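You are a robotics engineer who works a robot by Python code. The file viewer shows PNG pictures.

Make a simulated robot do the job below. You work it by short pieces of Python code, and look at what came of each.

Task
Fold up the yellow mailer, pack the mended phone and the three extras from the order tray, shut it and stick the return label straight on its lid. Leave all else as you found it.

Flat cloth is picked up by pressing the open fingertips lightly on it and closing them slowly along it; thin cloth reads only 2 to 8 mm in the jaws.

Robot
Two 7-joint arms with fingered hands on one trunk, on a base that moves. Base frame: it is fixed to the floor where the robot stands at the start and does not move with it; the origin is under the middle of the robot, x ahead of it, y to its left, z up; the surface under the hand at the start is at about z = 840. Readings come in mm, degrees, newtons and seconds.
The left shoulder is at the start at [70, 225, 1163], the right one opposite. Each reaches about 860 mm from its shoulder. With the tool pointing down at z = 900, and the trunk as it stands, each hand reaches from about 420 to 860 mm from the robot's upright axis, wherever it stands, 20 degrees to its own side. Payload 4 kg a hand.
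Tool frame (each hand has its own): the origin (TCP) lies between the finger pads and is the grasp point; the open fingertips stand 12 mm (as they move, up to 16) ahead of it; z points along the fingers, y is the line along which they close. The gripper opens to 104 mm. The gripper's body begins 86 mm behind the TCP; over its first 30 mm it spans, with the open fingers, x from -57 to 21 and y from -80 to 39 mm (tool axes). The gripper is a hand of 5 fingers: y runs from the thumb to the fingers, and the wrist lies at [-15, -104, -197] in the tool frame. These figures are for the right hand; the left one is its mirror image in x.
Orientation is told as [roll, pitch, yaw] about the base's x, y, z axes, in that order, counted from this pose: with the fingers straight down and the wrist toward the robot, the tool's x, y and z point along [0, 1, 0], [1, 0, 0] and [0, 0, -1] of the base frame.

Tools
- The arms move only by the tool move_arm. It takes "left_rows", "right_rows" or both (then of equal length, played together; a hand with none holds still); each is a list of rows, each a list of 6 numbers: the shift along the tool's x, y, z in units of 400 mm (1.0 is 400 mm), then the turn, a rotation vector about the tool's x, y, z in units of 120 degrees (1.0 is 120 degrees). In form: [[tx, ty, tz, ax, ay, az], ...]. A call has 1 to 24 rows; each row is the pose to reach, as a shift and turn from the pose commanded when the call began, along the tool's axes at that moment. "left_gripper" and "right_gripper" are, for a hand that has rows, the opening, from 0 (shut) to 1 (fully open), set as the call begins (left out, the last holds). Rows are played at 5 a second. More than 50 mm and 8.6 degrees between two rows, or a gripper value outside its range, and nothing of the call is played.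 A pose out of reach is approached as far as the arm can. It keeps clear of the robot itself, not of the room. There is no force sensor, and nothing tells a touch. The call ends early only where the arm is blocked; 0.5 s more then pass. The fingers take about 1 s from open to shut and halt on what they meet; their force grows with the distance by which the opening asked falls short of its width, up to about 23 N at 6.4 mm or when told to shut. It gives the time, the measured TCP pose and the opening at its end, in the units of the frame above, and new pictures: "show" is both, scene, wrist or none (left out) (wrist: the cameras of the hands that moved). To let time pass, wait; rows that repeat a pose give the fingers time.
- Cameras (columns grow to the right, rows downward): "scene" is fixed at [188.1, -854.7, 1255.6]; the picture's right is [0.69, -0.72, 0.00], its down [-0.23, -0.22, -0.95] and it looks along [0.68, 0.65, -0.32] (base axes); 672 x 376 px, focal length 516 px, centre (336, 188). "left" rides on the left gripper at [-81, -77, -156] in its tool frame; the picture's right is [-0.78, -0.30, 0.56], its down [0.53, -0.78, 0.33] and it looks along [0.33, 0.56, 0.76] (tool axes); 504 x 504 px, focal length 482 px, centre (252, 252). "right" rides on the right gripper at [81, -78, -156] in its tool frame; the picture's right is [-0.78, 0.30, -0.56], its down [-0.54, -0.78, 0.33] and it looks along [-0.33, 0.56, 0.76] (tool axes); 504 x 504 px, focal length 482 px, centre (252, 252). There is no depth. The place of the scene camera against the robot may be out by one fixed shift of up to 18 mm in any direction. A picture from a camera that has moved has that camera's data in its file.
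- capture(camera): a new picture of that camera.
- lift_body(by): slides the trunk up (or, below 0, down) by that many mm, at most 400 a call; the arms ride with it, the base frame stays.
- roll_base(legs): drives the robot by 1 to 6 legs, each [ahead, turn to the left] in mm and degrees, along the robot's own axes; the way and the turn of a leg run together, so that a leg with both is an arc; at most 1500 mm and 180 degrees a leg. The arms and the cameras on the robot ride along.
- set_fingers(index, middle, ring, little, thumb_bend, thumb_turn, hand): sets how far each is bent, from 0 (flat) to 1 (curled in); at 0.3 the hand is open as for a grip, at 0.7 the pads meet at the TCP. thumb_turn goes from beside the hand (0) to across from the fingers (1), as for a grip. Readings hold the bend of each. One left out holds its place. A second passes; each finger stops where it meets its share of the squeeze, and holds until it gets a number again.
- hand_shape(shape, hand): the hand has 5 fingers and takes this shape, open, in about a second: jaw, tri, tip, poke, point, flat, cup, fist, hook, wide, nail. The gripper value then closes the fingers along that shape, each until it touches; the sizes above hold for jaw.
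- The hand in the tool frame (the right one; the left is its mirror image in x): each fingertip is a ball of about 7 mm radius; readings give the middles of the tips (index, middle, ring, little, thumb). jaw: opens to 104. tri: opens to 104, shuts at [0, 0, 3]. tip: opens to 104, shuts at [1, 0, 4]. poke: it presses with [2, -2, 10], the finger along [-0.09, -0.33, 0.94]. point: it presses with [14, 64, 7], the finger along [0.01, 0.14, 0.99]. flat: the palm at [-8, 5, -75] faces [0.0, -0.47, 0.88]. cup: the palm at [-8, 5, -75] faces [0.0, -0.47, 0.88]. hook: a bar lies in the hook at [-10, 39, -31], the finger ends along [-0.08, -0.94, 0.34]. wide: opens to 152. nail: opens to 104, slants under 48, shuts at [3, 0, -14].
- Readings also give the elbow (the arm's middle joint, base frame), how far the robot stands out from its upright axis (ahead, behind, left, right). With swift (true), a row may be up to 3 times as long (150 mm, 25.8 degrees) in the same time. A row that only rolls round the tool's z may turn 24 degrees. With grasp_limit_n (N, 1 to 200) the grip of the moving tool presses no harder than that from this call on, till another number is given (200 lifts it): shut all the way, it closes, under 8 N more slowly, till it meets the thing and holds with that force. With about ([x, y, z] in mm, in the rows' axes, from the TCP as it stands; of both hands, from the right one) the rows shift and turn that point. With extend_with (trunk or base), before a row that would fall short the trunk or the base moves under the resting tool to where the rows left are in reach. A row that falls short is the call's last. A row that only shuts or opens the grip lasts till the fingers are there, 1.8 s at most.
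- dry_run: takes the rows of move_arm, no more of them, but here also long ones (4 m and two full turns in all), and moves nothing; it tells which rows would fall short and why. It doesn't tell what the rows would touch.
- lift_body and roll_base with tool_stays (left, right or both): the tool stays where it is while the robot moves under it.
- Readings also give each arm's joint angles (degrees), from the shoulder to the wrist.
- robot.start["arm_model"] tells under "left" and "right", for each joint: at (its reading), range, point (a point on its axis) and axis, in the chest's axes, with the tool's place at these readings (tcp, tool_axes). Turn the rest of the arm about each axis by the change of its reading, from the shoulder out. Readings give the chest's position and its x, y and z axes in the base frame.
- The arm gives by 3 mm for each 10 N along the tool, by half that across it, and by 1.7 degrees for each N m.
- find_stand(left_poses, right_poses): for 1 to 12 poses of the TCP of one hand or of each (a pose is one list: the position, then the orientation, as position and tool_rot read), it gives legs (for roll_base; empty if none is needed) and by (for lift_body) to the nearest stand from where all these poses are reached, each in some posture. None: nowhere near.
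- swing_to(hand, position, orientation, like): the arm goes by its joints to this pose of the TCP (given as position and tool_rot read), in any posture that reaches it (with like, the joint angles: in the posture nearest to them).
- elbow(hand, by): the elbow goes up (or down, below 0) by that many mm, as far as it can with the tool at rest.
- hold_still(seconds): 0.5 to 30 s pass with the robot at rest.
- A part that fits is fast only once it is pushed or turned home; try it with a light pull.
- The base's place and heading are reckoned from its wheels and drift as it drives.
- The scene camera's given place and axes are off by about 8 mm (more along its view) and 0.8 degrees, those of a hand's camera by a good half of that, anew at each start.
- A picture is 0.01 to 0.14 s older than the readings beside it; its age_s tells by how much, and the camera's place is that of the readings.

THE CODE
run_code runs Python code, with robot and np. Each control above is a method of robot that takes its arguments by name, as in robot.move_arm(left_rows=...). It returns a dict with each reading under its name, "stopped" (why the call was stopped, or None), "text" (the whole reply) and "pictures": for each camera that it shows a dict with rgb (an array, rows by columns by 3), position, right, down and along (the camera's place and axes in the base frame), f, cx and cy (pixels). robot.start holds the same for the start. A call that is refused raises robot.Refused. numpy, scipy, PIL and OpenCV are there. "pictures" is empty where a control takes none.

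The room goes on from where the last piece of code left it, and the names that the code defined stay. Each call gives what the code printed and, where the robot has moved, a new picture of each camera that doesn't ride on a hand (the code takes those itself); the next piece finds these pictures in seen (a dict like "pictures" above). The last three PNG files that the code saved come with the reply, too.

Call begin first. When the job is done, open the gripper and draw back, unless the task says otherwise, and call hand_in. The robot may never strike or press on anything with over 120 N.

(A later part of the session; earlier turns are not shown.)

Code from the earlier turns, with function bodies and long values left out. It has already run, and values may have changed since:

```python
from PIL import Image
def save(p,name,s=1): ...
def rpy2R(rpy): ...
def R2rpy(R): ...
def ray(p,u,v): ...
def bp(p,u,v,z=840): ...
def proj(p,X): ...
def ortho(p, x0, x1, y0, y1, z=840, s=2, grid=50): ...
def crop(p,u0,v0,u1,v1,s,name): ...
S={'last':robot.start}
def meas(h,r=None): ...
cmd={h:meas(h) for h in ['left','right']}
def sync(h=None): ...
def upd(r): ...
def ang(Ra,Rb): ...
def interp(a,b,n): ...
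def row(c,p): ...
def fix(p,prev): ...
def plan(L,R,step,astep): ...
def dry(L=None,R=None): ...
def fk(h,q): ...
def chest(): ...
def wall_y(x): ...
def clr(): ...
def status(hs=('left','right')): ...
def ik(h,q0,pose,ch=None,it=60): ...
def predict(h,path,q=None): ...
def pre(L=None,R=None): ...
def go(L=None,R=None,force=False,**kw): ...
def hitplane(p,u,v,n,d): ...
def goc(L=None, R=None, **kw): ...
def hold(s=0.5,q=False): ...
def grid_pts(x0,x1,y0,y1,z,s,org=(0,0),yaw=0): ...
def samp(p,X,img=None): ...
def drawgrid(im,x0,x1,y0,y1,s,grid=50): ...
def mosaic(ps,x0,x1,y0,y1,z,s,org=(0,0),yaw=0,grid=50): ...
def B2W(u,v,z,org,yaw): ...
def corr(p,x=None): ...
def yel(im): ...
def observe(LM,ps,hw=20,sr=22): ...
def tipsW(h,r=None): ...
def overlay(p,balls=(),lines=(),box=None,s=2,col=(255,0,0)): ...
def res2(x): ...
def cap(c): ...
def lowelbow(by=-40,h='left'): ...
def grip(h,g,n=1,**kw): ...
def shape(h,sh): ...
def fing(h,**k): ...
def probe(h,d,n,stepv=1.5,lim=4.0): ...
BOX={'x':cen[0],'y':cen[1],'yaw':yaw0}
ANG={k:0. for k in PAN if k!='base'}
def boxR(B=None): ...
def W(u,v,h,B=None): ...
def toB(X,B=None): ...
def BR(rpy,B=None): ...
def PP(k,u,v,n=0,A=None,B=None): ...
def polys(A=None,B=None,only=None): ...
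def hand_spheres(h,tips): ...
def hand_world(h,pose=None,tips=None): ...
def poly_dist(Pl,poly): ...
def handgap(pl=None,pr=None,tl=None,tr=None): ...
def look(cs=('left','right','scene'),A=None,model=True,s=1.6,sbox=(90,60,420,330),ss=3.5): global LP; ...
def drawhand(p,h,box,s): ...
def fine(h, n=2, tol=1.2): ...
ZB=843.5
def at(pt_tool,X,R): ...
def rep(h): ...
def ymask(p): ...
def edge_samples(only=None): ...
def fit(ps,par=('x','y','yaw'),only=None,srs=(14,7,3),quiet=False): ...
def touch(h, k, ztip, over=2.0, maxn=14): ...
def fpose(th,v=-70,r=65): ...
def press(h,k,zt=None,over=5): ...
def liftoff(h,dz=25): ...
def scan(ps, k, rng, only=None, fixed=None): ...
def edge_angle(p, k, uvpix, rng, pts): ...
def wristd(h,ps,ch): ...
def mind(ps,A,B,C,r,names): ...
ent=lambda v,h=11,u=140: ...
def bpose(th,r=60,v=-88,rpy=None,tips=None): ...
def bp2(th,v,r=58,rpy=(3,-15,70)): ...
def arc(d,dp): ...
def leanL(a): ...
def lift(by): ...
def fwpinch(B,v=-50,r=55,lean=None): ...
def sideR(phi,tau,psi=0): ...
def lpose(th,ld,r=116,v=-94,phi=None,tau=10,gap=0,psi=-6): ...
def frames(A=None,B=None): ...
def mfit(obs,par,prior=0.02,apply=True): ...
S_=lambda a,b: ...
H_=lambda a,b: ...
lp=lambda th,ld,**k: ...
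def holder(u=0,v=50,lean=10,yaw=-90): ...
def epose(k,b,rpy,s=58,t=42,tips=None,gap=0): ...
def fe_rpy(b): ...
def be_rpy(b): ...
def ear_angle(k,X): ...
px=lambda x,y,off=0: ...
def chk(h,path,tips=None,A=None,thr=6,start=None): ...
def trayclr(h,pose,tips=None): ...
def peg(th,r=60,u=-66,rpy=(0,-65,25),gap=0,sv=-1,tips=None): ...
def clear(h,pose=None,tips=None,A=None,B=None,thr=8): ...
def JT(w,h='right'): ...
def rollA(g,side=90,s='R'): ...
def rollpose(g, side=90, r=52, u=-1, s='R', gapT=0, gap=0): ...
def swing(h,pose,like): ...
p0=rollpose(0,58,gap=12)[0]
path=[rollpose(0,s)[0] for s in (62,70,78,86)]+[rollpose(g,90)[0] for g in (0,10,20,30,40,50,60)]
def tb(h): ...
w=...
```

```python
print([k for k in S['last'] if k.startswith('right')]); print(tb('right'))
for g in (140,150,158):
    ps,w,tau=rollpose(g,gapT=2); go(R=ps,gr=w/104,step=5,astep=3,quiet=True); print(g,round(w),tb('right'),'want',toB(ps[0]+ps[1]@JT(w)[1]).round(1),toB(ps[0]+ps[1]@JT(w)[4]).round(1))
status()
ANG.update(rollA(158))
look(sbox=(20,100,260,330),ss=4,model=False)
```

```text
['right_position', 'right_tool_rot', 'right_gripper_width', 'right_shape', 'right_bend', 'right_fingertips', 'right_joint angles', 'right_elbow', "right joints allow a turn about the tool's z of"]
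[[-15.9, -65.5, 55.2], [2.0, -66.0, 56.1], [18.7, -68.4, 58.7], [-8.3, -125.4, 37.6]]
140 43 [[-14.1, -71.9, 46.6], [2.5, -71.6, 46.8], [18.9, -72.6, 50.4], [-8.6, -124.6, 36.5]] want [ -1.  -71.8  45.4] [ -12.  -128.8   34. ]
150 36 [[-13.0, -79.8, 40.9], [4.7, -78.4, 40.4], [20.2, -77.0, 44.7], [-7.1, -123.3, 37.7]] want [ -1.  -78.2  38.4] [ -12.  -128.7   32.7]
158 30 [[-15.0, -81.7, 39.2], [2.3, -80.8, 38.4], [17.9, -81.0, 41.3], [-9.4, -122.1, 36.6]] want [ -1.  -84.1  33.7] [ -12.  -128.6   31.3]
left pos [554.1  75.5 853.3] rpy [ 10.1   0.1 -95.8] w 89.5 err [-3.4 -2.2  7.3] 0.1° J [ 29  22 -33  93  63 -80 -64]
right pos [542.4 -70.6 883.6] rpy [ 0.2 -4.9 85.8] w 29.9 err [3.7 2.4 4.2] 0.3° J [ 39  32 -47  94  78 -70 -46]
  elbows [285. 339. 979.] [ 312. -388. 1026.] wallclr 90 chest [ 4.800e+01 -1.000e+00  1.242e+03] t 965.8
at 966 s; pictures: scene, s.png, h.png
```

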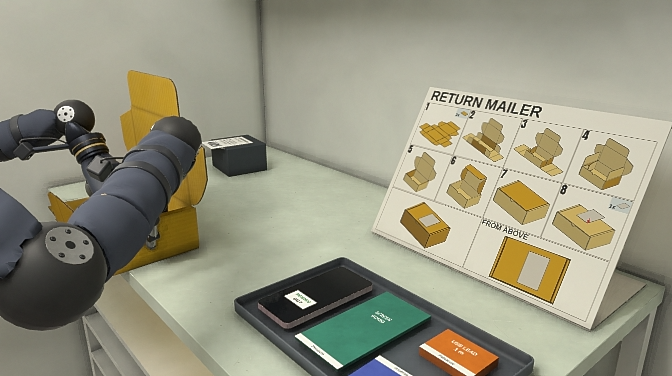

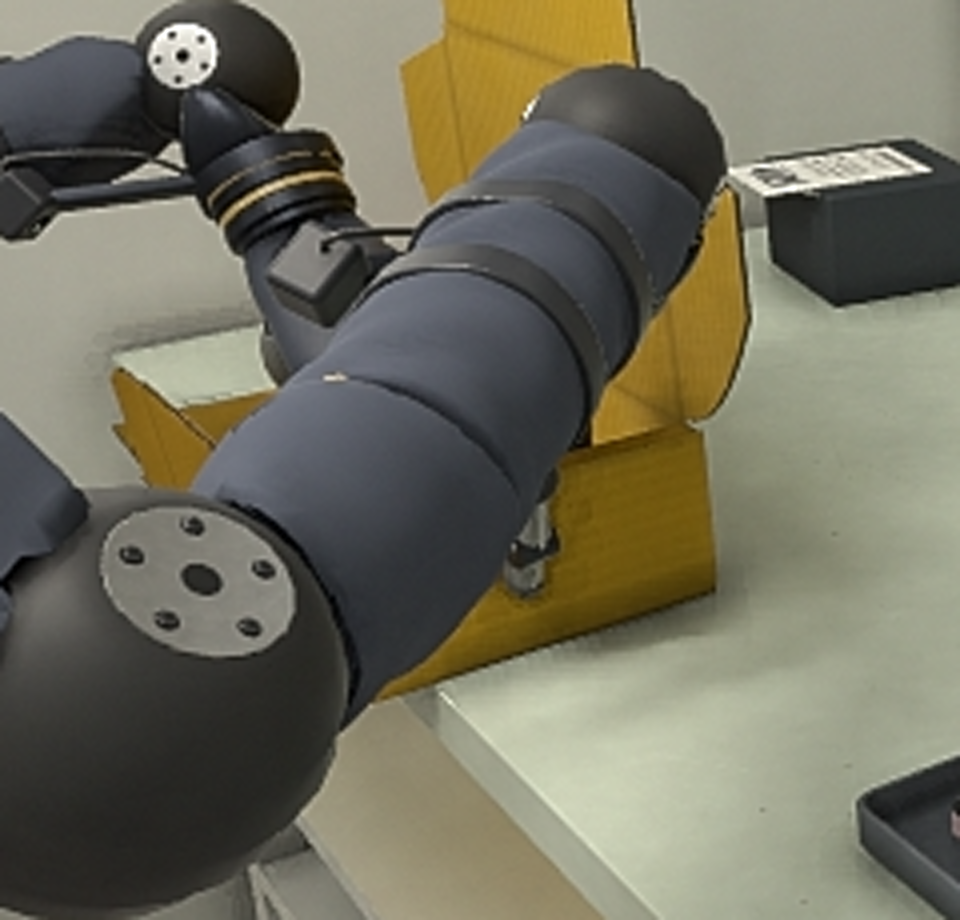

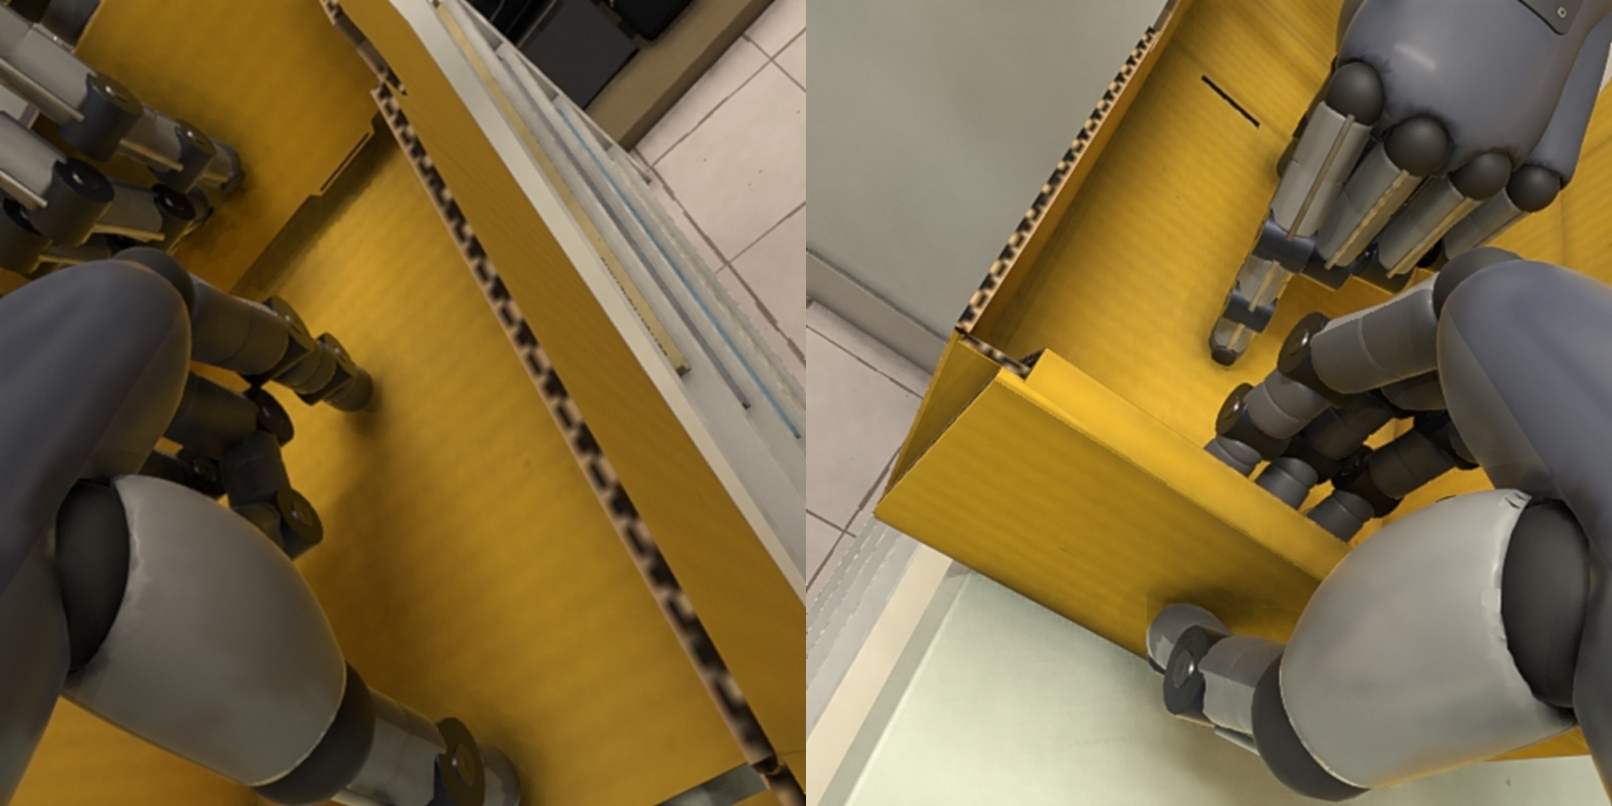

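```python
for g in (165,172):
    ps,w,tau=rollpose(g,gapT=1); go(R=ps,gr=w/104,step=5,astep=3,quiet=True); hold(1,True); print(g,round(w),S['last']['right_gripper_width'],tb('right'),'want',toB(ps[0]+ps[1]@JT(w)[1]).round(1),toB(ps[0]+ps[1]@JT(w)[4]).round(1))
status()
ANG.update(rollA(172))
look(sbox=(20,100,260,330),ss=4,model=False)
```

```text
165 23 24.4 [[-14.6, -90.4, 33.1], [2.4, -89.3, 35.1], [19.4, -89.9, 38.0], [-7.6, -124.1, 35.2]] want [ -1.  -89.7  30.3] [ -12.  -127.5   30.2]
172 17 20.5 [[-15.5, -93.0, 33.8], [2.0, -91.4, 33.9], [17.1, -90.3, 38.2], [-9.3, -121.8, 35.1]] want [ -1.  -95.7  27.7] [ -12.  -127.5   28.8]
left pos [554.1  76.1 852.9] rpy [ 10.1   0.5 -95.8] w 89.5 err [-3.4 -1.6  6.9] 0.5° J [ 30  22 -33  93  62 -80 -64]
right pos [540.7 -75.1 880.7] rpy [-0.2 -0.1 86. ] w 20.5 err [2.3 2.8 5.5] 0.2° J [ 42  31 -50  94  75 -73 -43]
  elbows [286. 338. 979.] [ 319. -384. 1034.] wallclr 91 chest [  47.    0. 1242.] t 969.2
at 969 s; pictures: scene, s.png, h.png
```

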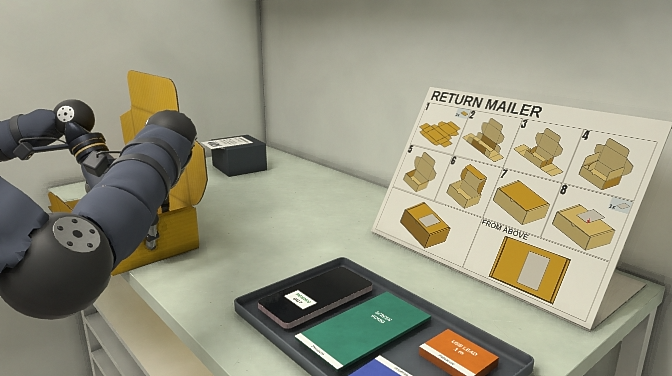

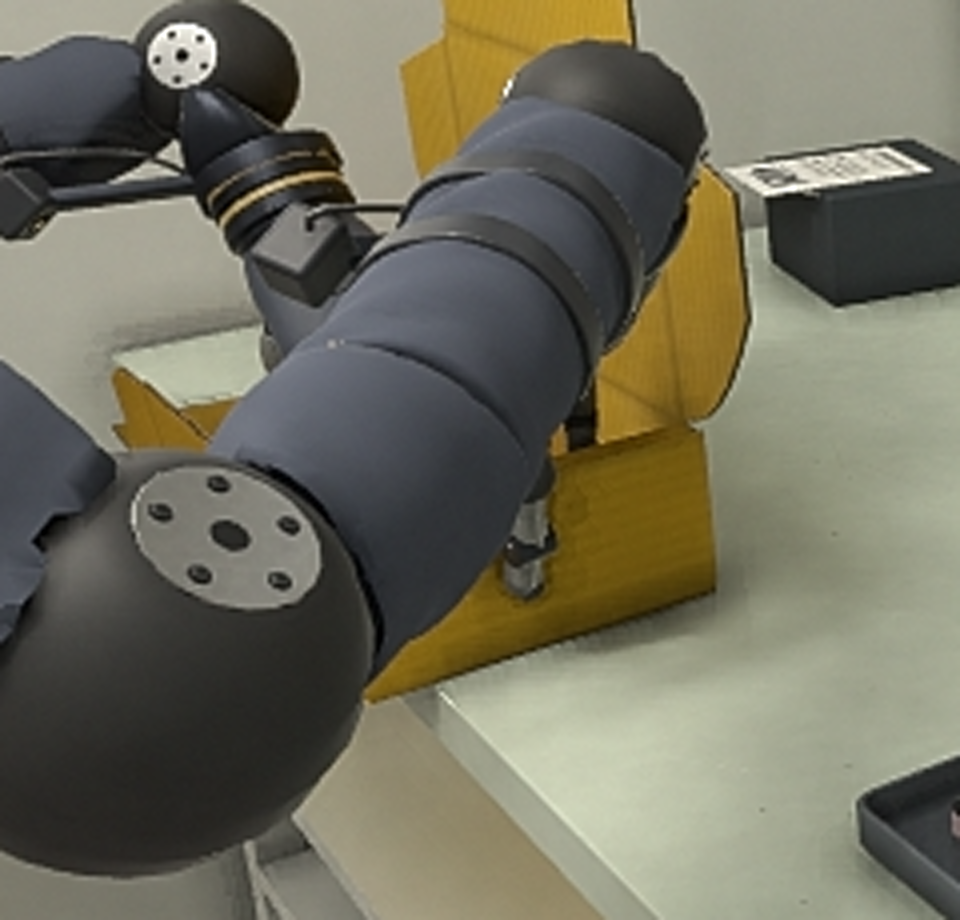

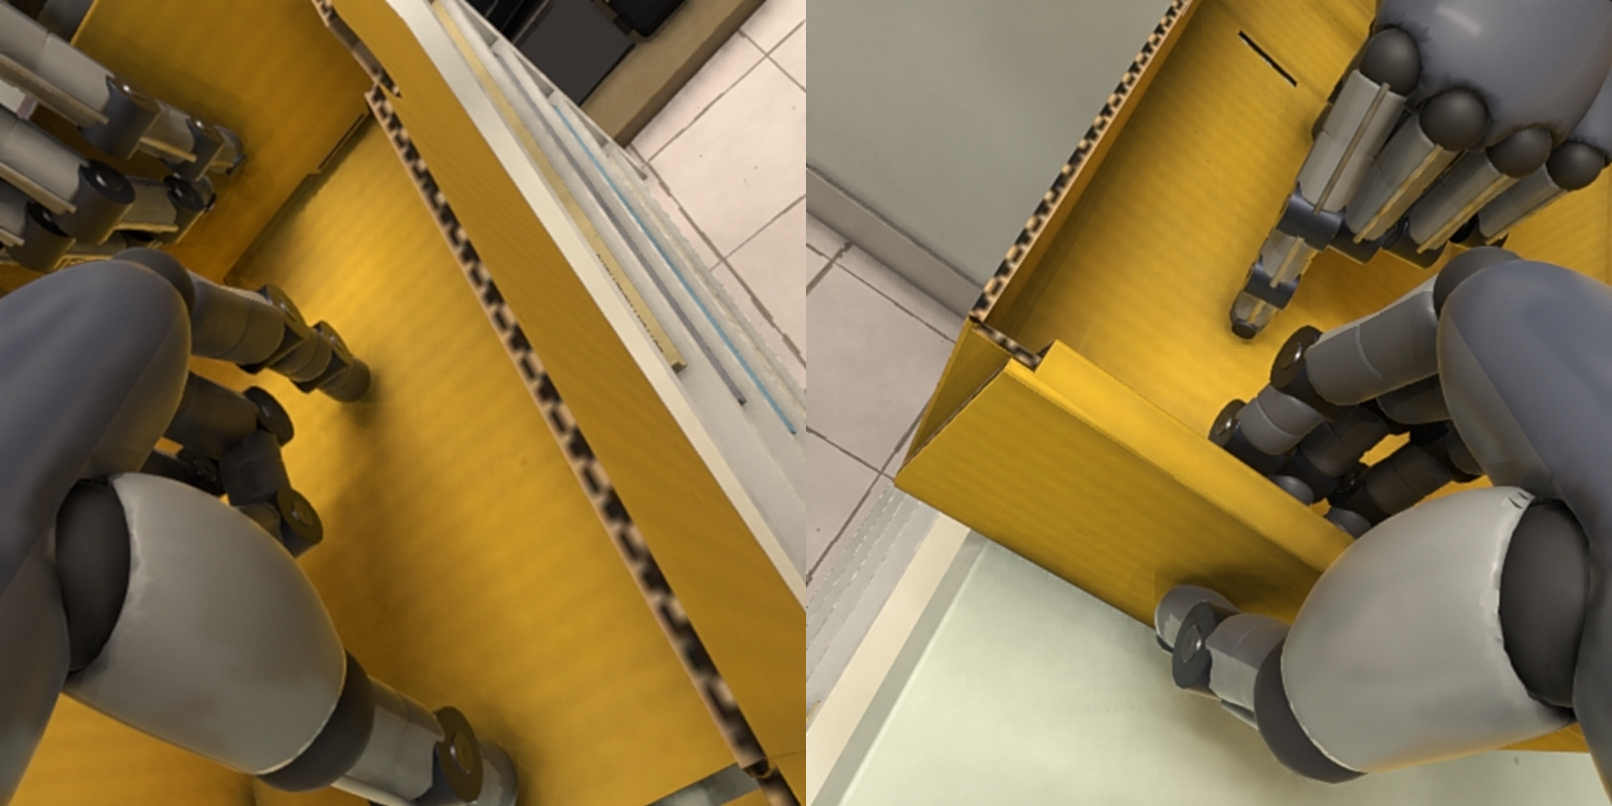

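```python
ps,w,tau=rollpose(178,gapT=0); go(R=ps,gr=0,step=2,astep=3,quiet=True,grasp_limit_n=200)
for i in range(3):
    hold(1,True); print(S['last']['right_gripper_width'],tb('right'))
status()
look(sbox=(20,100,260,330),ss=4,model=False)
crop(LP['left'],60,0,300,220,4,'c.png')
```

```text
18.9 [[-14.6, -94.2, 33.5], [3.0, -94.3, 33.3], [18.1, -93.9, 37.2], [-9.2, -121.1, 34.5]]
18.9 [[-14.6, -94.2, 33.4], [3.0, -94.3, 33.2], [18.1, -93.9, 37.1], [-9.2, -121.1, 34.4]]
18.9 [[-14.5, -94.3, 33.4], [3.1, -94.3, 33.2], [18.3, -95.1, 36.5], [-9.0, -121.1, 34.4]]
left pos [555.3  74.4 853.3] rpy [ 10.2   0.2 -96. ] w 92.2 err [-2.2 -3.3  7.3] 0.3° J [ 30  22 -33  93  63 -80 -64]
right pos [542.  -76.8 879.7] rpy [-0.2 -0.1 86.2] w 18.9 err [3.8 3.3 6.3] 0.3° J [ 41  31 -49  94  75 -73 -44]
  elbows [289. 338. 981.] [ 317. -386. 1032.] wallclr 90 chest [  46.   -2. 1241.] t 973.1
at 973 s; pictures: scene, s.png, h.png, c.png
```

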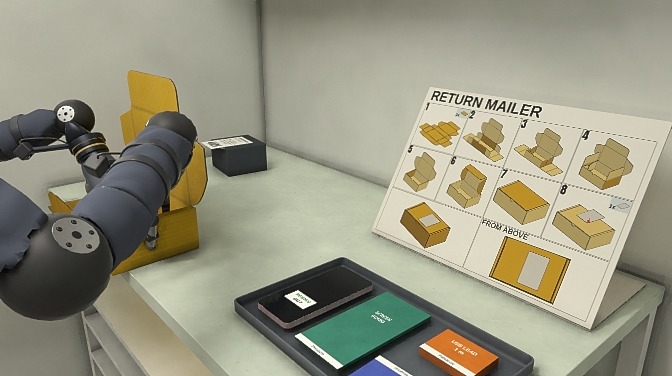

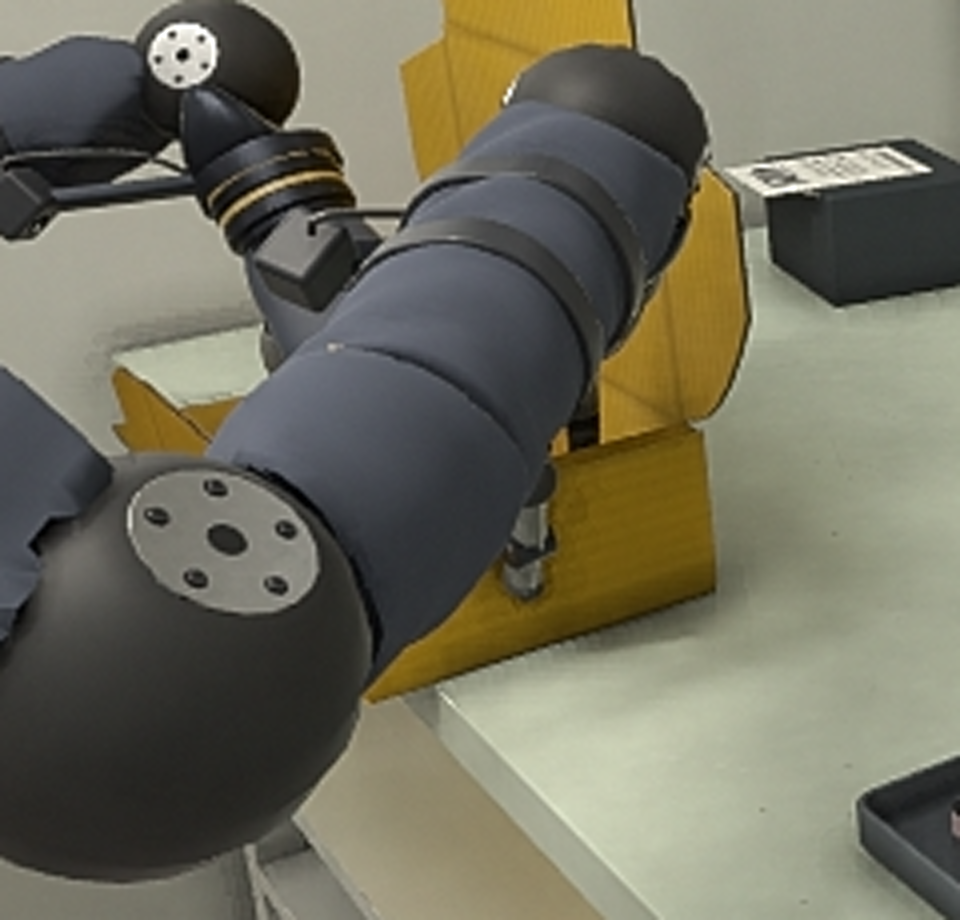

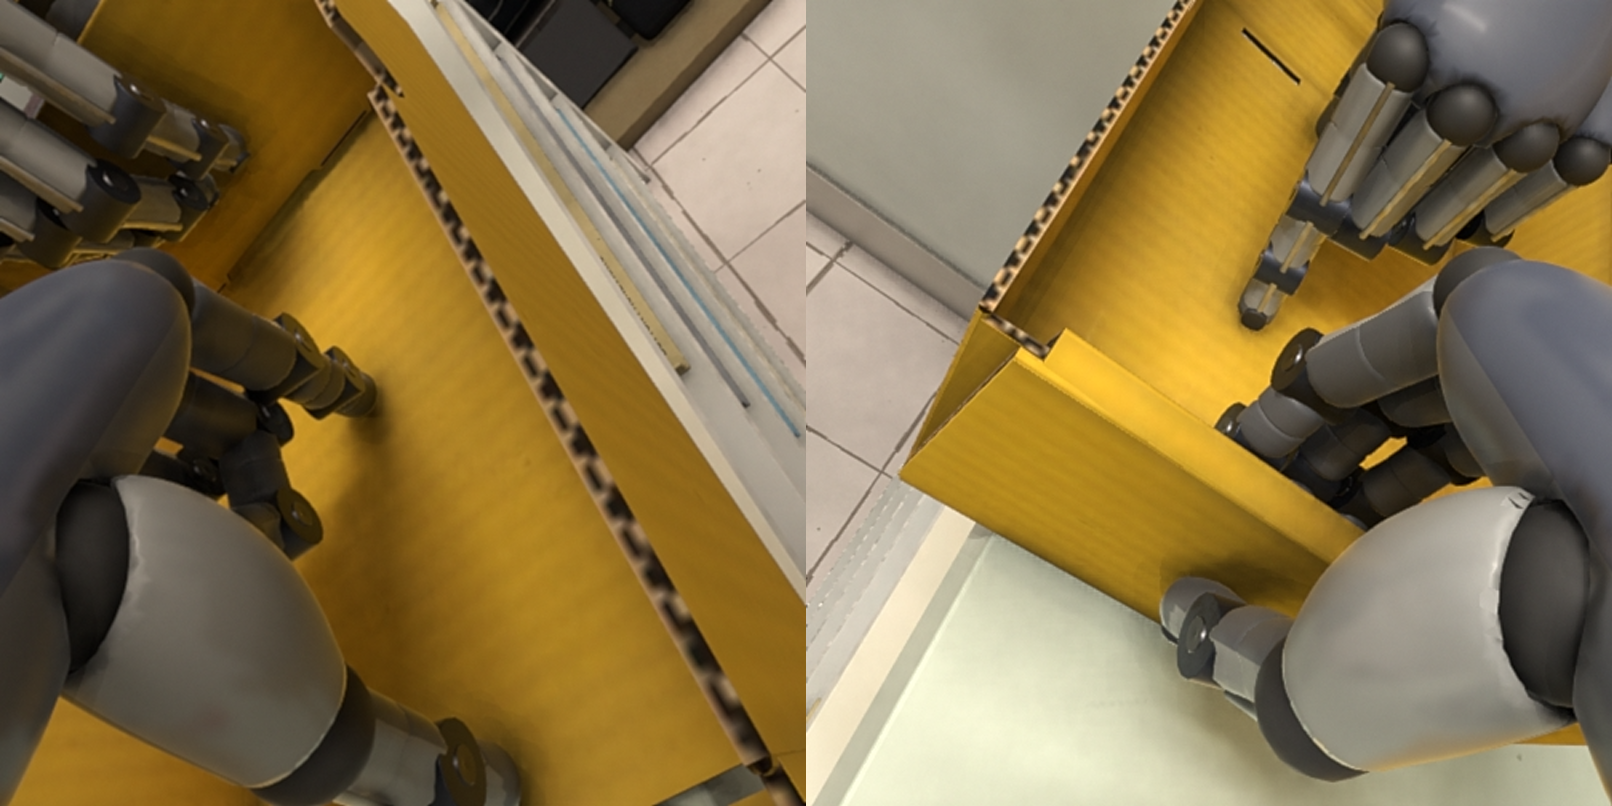

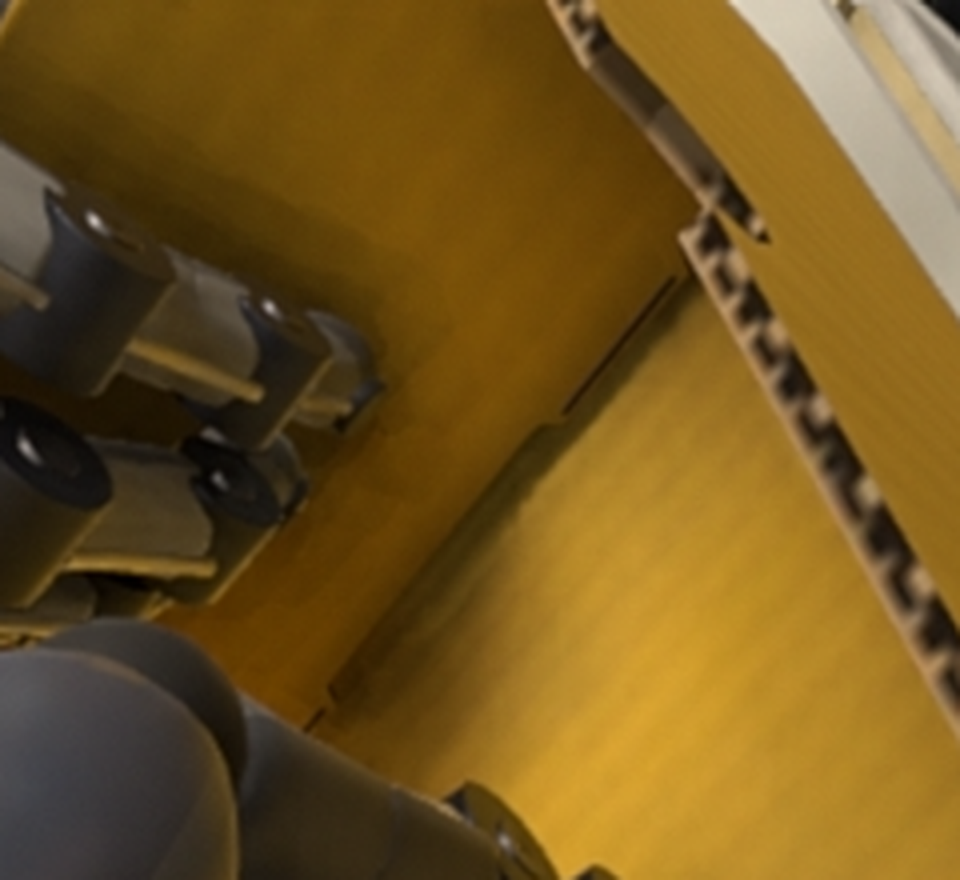

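```python
ev=boxR()[:,1]; eu=boxR()[:,0]
for d in ([0,0,3],[0,0,3],[0,-2,1],[0,-2,1],[0,-2,1]):
    go(R=(cmd['right'][0]+ev*d[1]+[0,0,d[2]],None),quiet=True); print(S['last']['right_gripper_width'],tb('right'),(meas('right')[0]-cmd['right'][0]).round(1))
look(sbox=(20,100,260,330),ss=4,model=False)
crop(LP['left'],60,0,300,220,4,'c.png')
```

```text
18.5 [[-14.5, -94.5, 33.8], [3.1, -94.5, 33.5], [18.3, -95.3, 36.8], [-9.0, -121.3, 34.8]] [3.8 3.1 3.7]
18.7 [[-15.6, -96.4, 34.1], [2.0, -96.5, 33.8], [16.8, -96.0, 36.5], [-10.1, -123.3, 35.1]] [2.6 1.2 1. ]
18.7 [[-14.1, -96.2, 35.5], [2.1, -95.1, 34.8], [17.7, -95.8, 37.6], [-9.2, -123.2, 36.2]] [3.6 3.2 1.1]
16.4 [[-15.7, -96.6, 35.9], [1.9, -96.9, 35.2], [17.0, -96.7, 39.0], [-8.9, -123.4, 38.4]] [2.9 4.3 1.5]
14.9 [[-15.4, -99.3, 35.8], [2.8, -99.7, 35.3], [18.0, -100.0, 39.4], [-8.9, -125.7, 36.6]] [3.3 3.6 0.3]
at 977 s; pictures: scene, s.png, h.png, c.png
```

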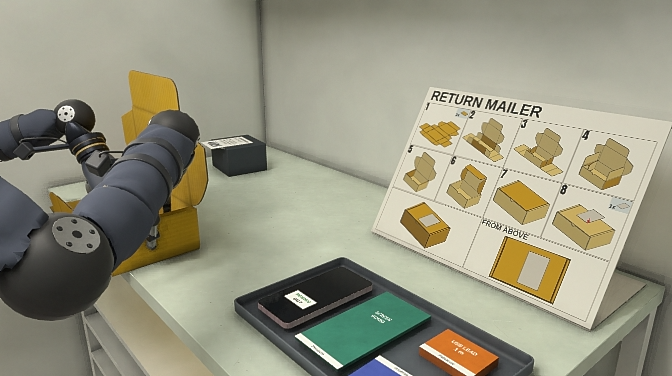

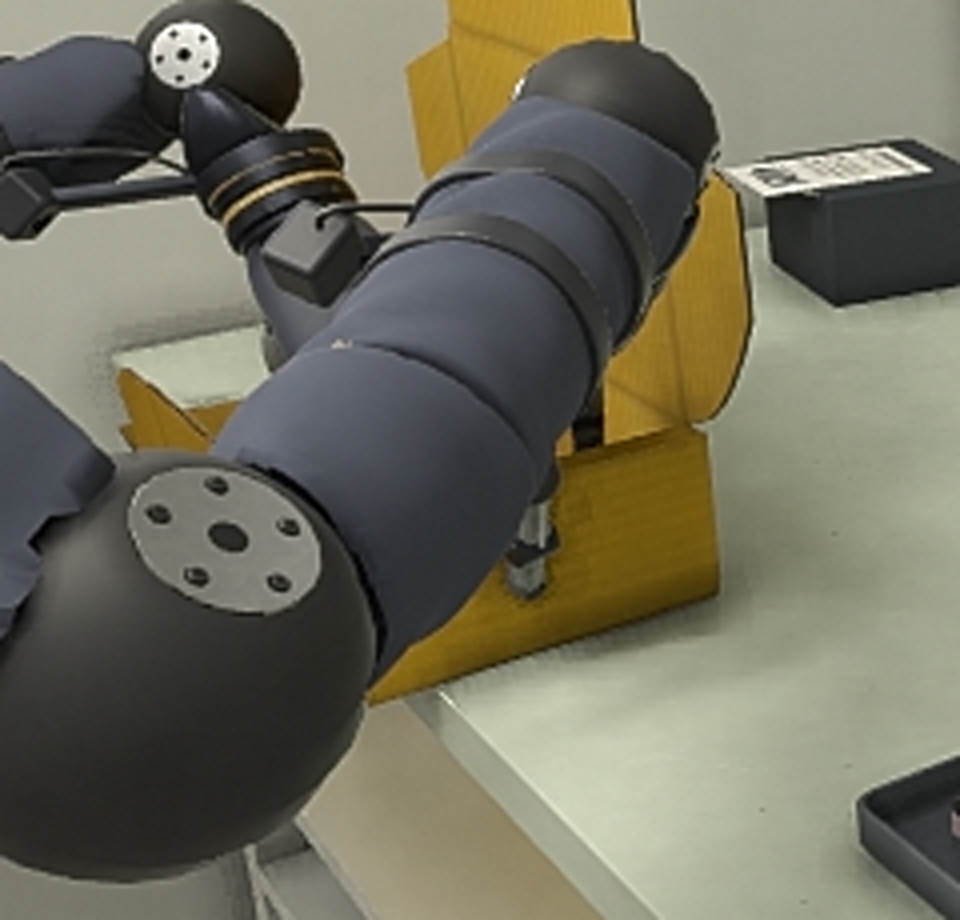

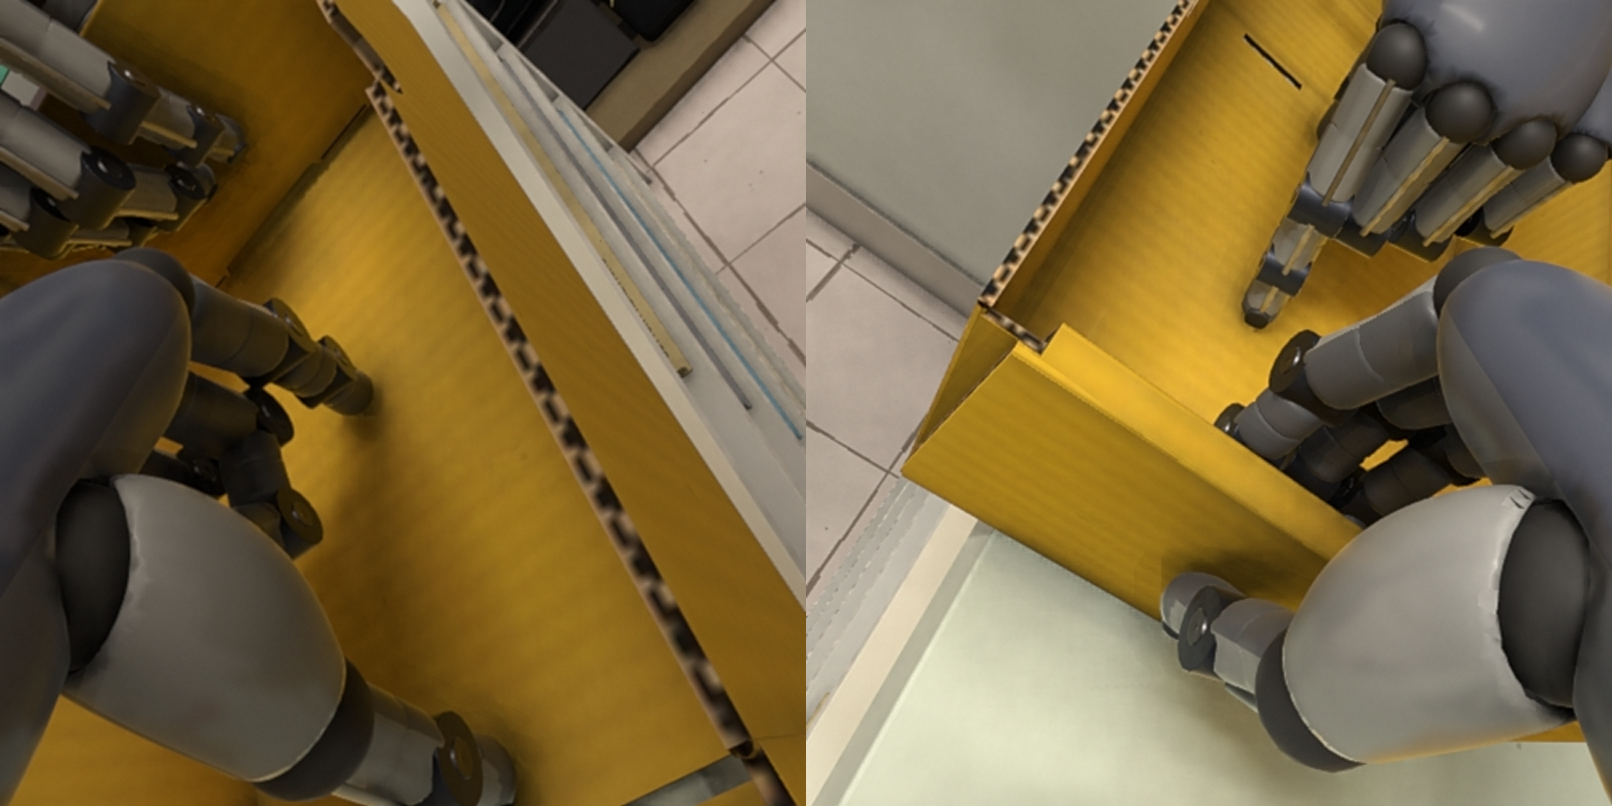

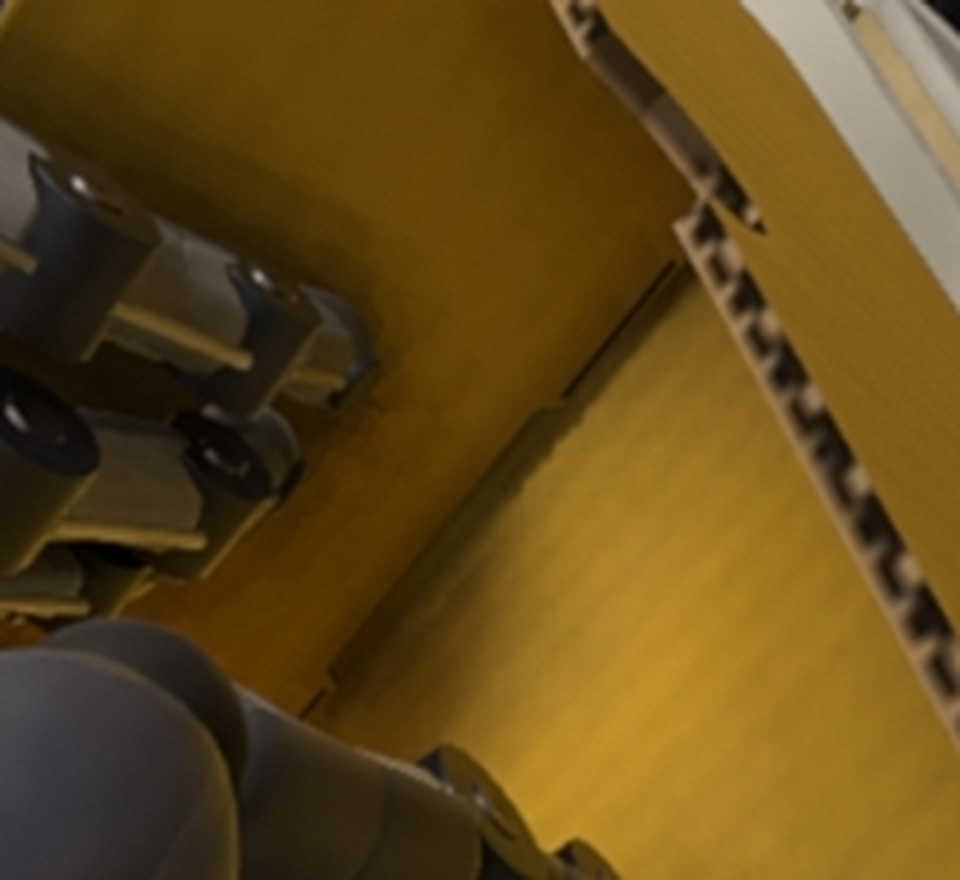

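```python
ANG.update(rollA(170))
fit(list(LP.values()),par=('x','y','yaw','back','front'),only=['front','lid','tuck','wingR','wingL','feL','inL','sideL'])
pl_=LP['left']
cp=lambda x,y:(60+(x+0.5)/4-0.5,(y+0.5)/4-0.5)
for q in [(563,403),(678,265),(335,683),(305,720)]:
    print(toB(bp(pl_,*cp(*q),ZB)).round(1))
Image.fromarray(overlay(pl_,lines=polys(),box=(60,0,300,220),s=4)).save('c.png')
Image.fromarray(overlay(LP['right'],lines=polys(),box=(30,120,370,440),s=3)).save('d.png')
print(S['last']['right_fingertips'],S['last']['right_bend'])
```

```text
fit {'x': 560.1, 'y': 32.6, 'yaw': -4.3, 'back': 90.1, 'front': 80.6} n [30, 5, 117] med 0.39
[ -24.8 -102.8    0. ]
[ -49.5 -102.4    0. ]
[  31.7 -102.4    0. ]
[  39.9 -102.4    0. ]
[[6.3, 16.1, 3.5], [-11.9, 15.6, 3.9], [-27.1, 15.2, -0.3], [-43.2, 12.7, -11.9], [0.0, -10.3, 2.6]] [0.63, 0.63, 0.65, 0.67, 0.65, 1.0]
at 977 s; pictures: c.png, d.png
```

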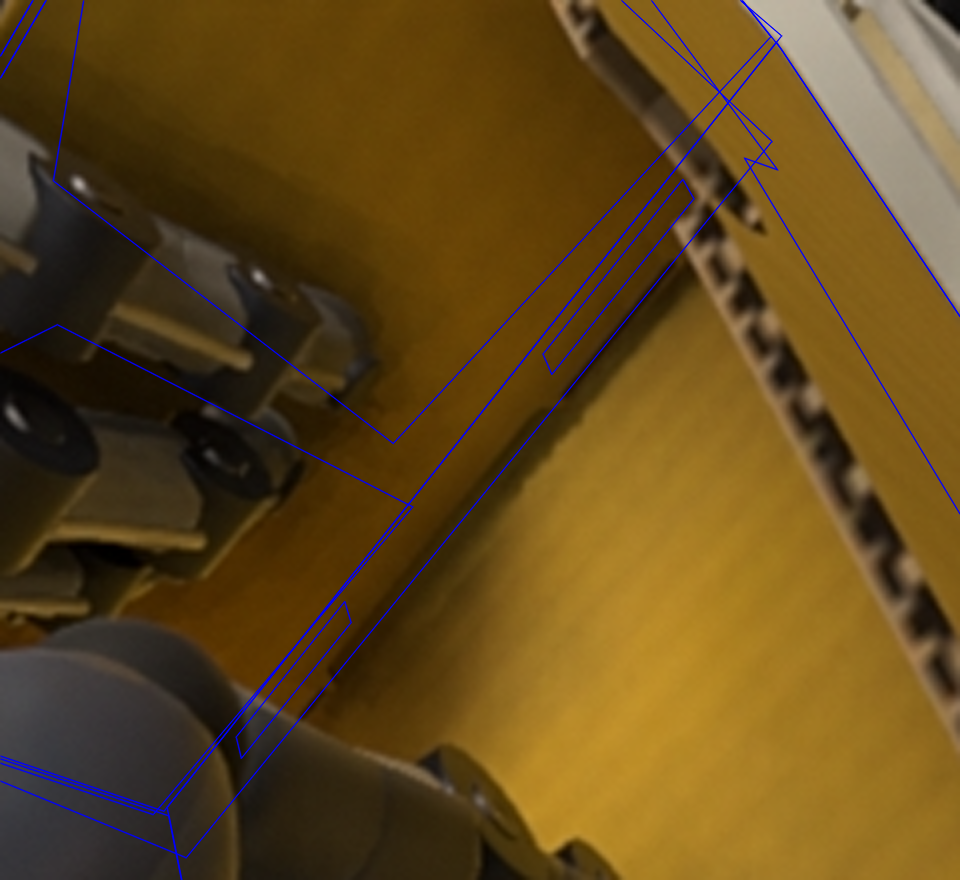

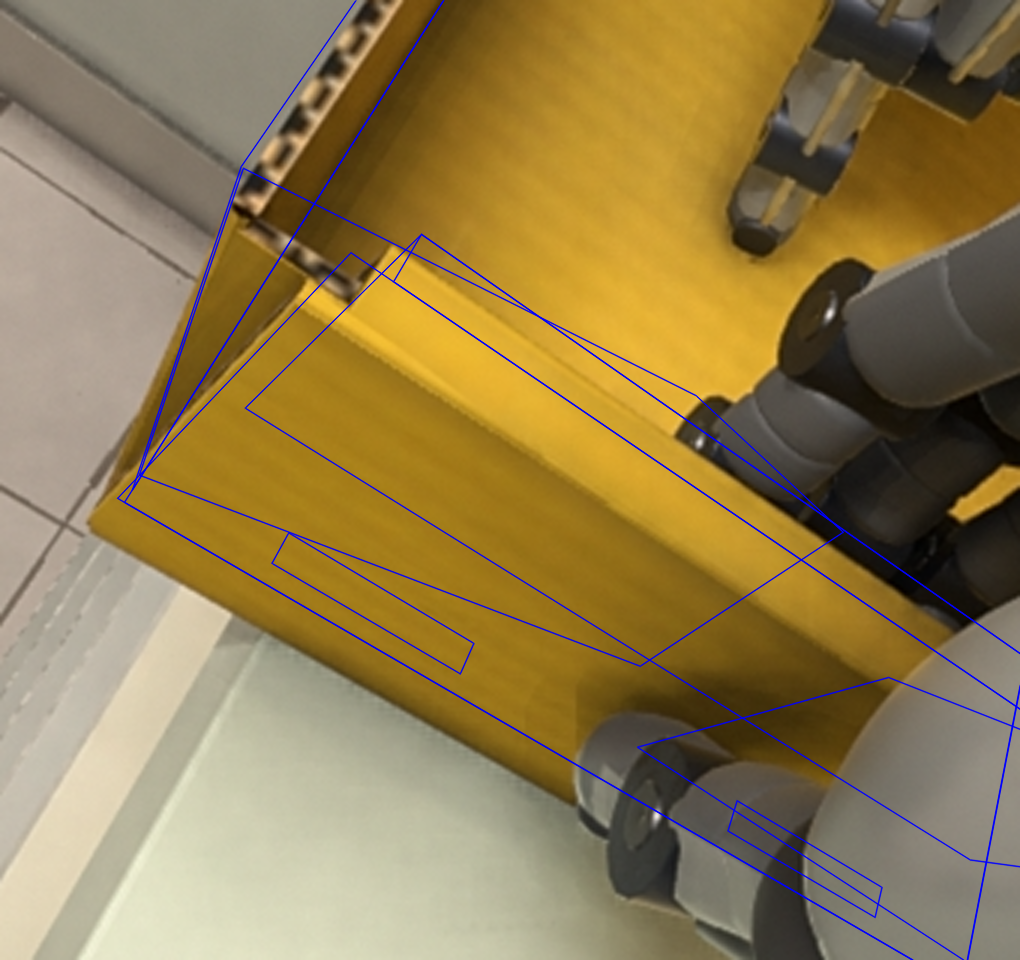

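```python
BOX['y']=30.5
grip('right',30/104,n=3); print(S['last']['right_gripper_width'],tb('right'))
sync('right')
tgt=(W(-12,-112,16.5),BR([0,0,90]))
go(R=tgt,step=5,quiet=True); fine('right'); print(tb('right'))
grip('right',0,n=4); hold(1,True); print(S['last']['right_gripper_width'],tb('right'),(meas('right')[0]-cmd['right'][0]).round(1))
look(sbox=(20,100,260,330),ss=4,model=False)
Image.fromarray(overlay(LP['left'],lines=polys(only=['base']),box=(60,0,300,220),s=4)).save('c.png')
```

```text
31.5 [[-15.5, -91.7, 37.2], [0.8, -91.8, 37.1], [17.4, -92.5, 41.2], [-9.9, -138.8, 38.4]]
[[-18.4, -88.4, 13.1], [-1.3, -88.8, 13.6], [14.9, -88.3, 18.0], [-12.4, -134.7, 15.2]]
12.9 [[-18.4, -99.8, 12.1], [-1.7, -99.1, 13.4], [16.6, -98.7, 16.1], [-11.6, -118.2, 14.7]] [-0.  -0.4 -1.3]
at 983 s; pictures: scene, s.png, h.png, c.png
```

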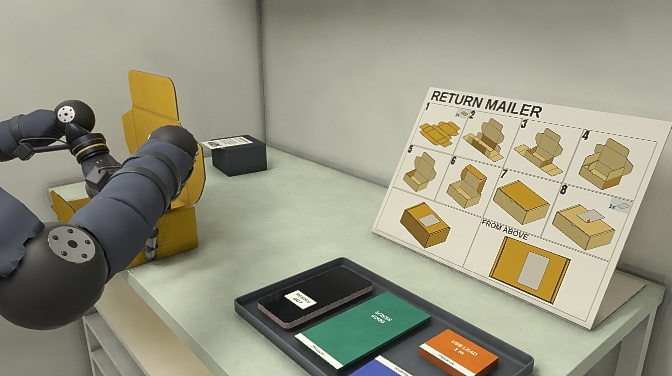

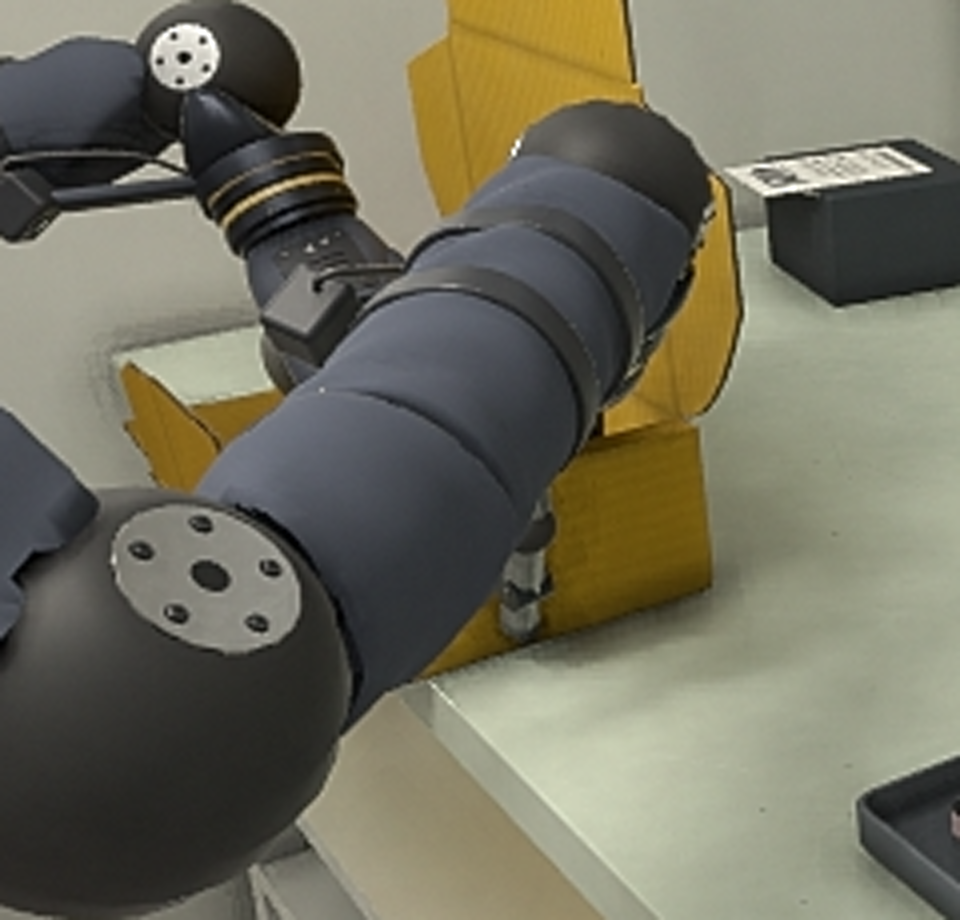

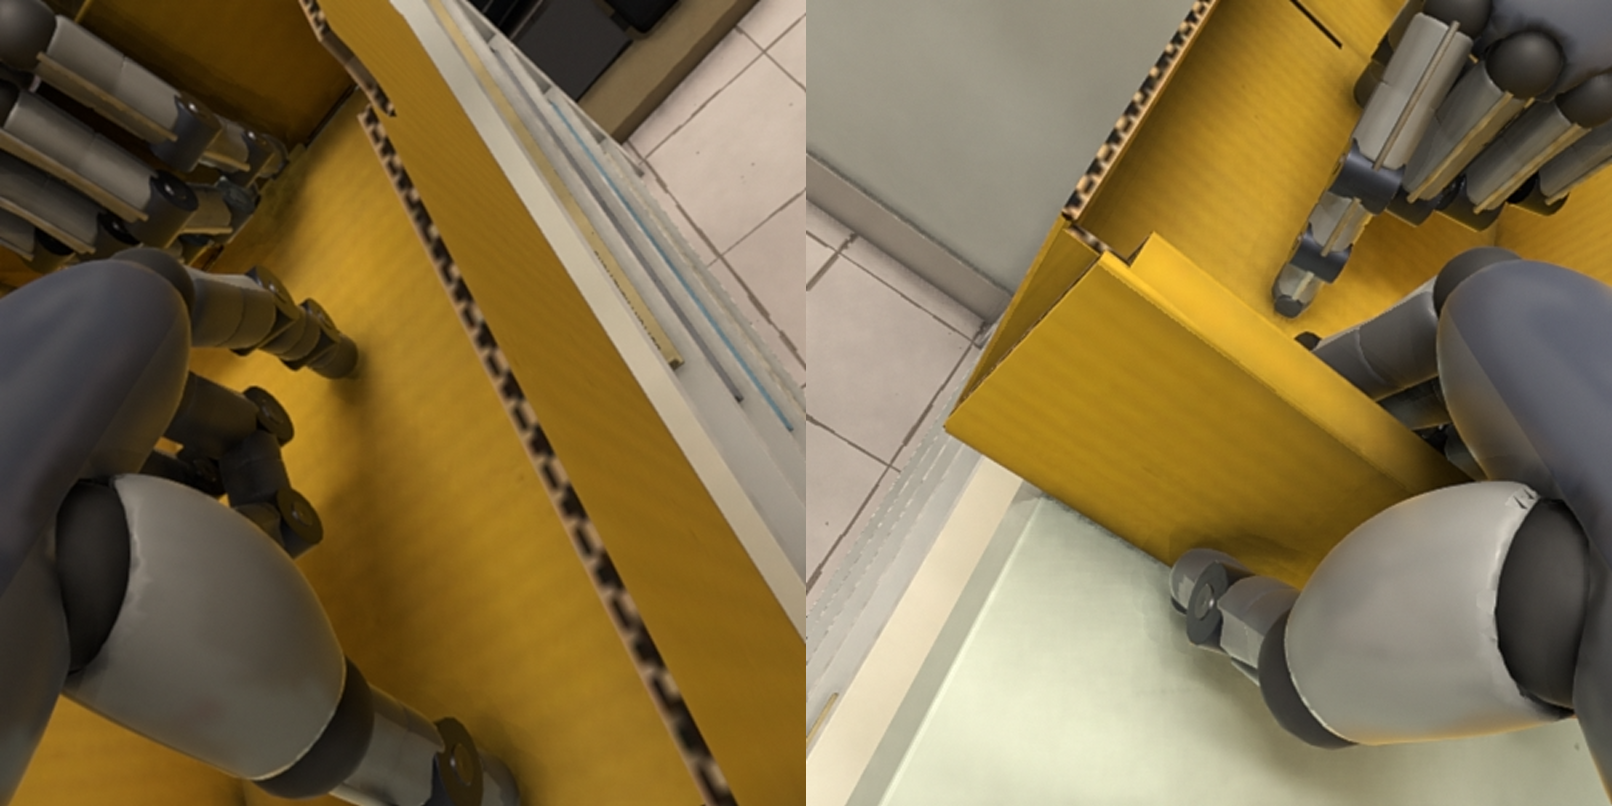

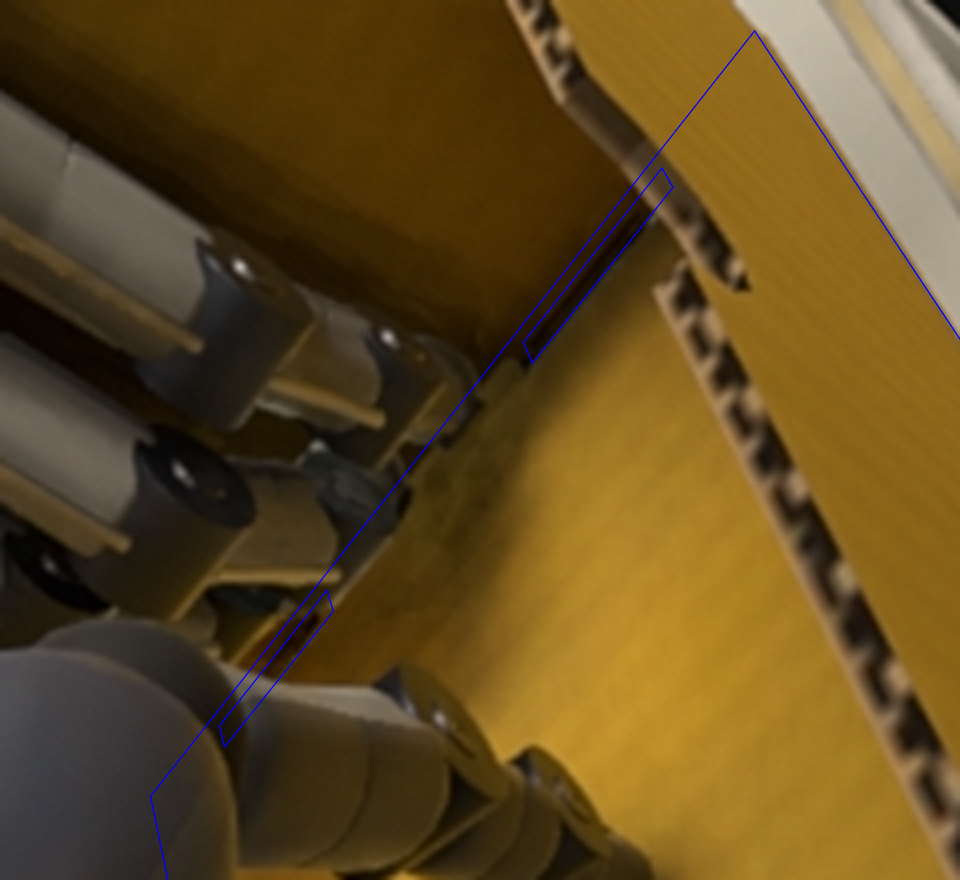

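```python
hold(4,True); print(S['last']['right_gripper_width'],tb('right'))
grip('right',45/104,n=4); sync('right')
go(R=(cmd['right'][0]+[0,0,85],None),step=12)
ANG.update(rollA(180)); ANG['feR']=ANG['beR']=90; ANG['front']=84
look(sbox=(20,100,260,330),ss=4,model=False)
crop(LP['left'],60,0,300,220,4,'c.png')
```

```text
11.9 [[-16.2, -97.7, 12.4], [-0.6, -97.4, 12.6], [15.1, -96.3, 16.4], [-11.0, -116.4, 13.5]]
right pos [539.  -80.  945.4] rpy [-0.2  0.  85.6] w 45.8 err [-1.9 -0.8 -0.6] 0.1° J [ 47  33 -48 100  79 -78 -36]
  elbows [289. 339. 982.] [ 334. -397. 1060.] wallclr 89 chest [ 4.900e+01 -1.000e+00  1.242e+03] t 990.9
at 991 s; pictures: scene, s.png, h.png, c.png
```

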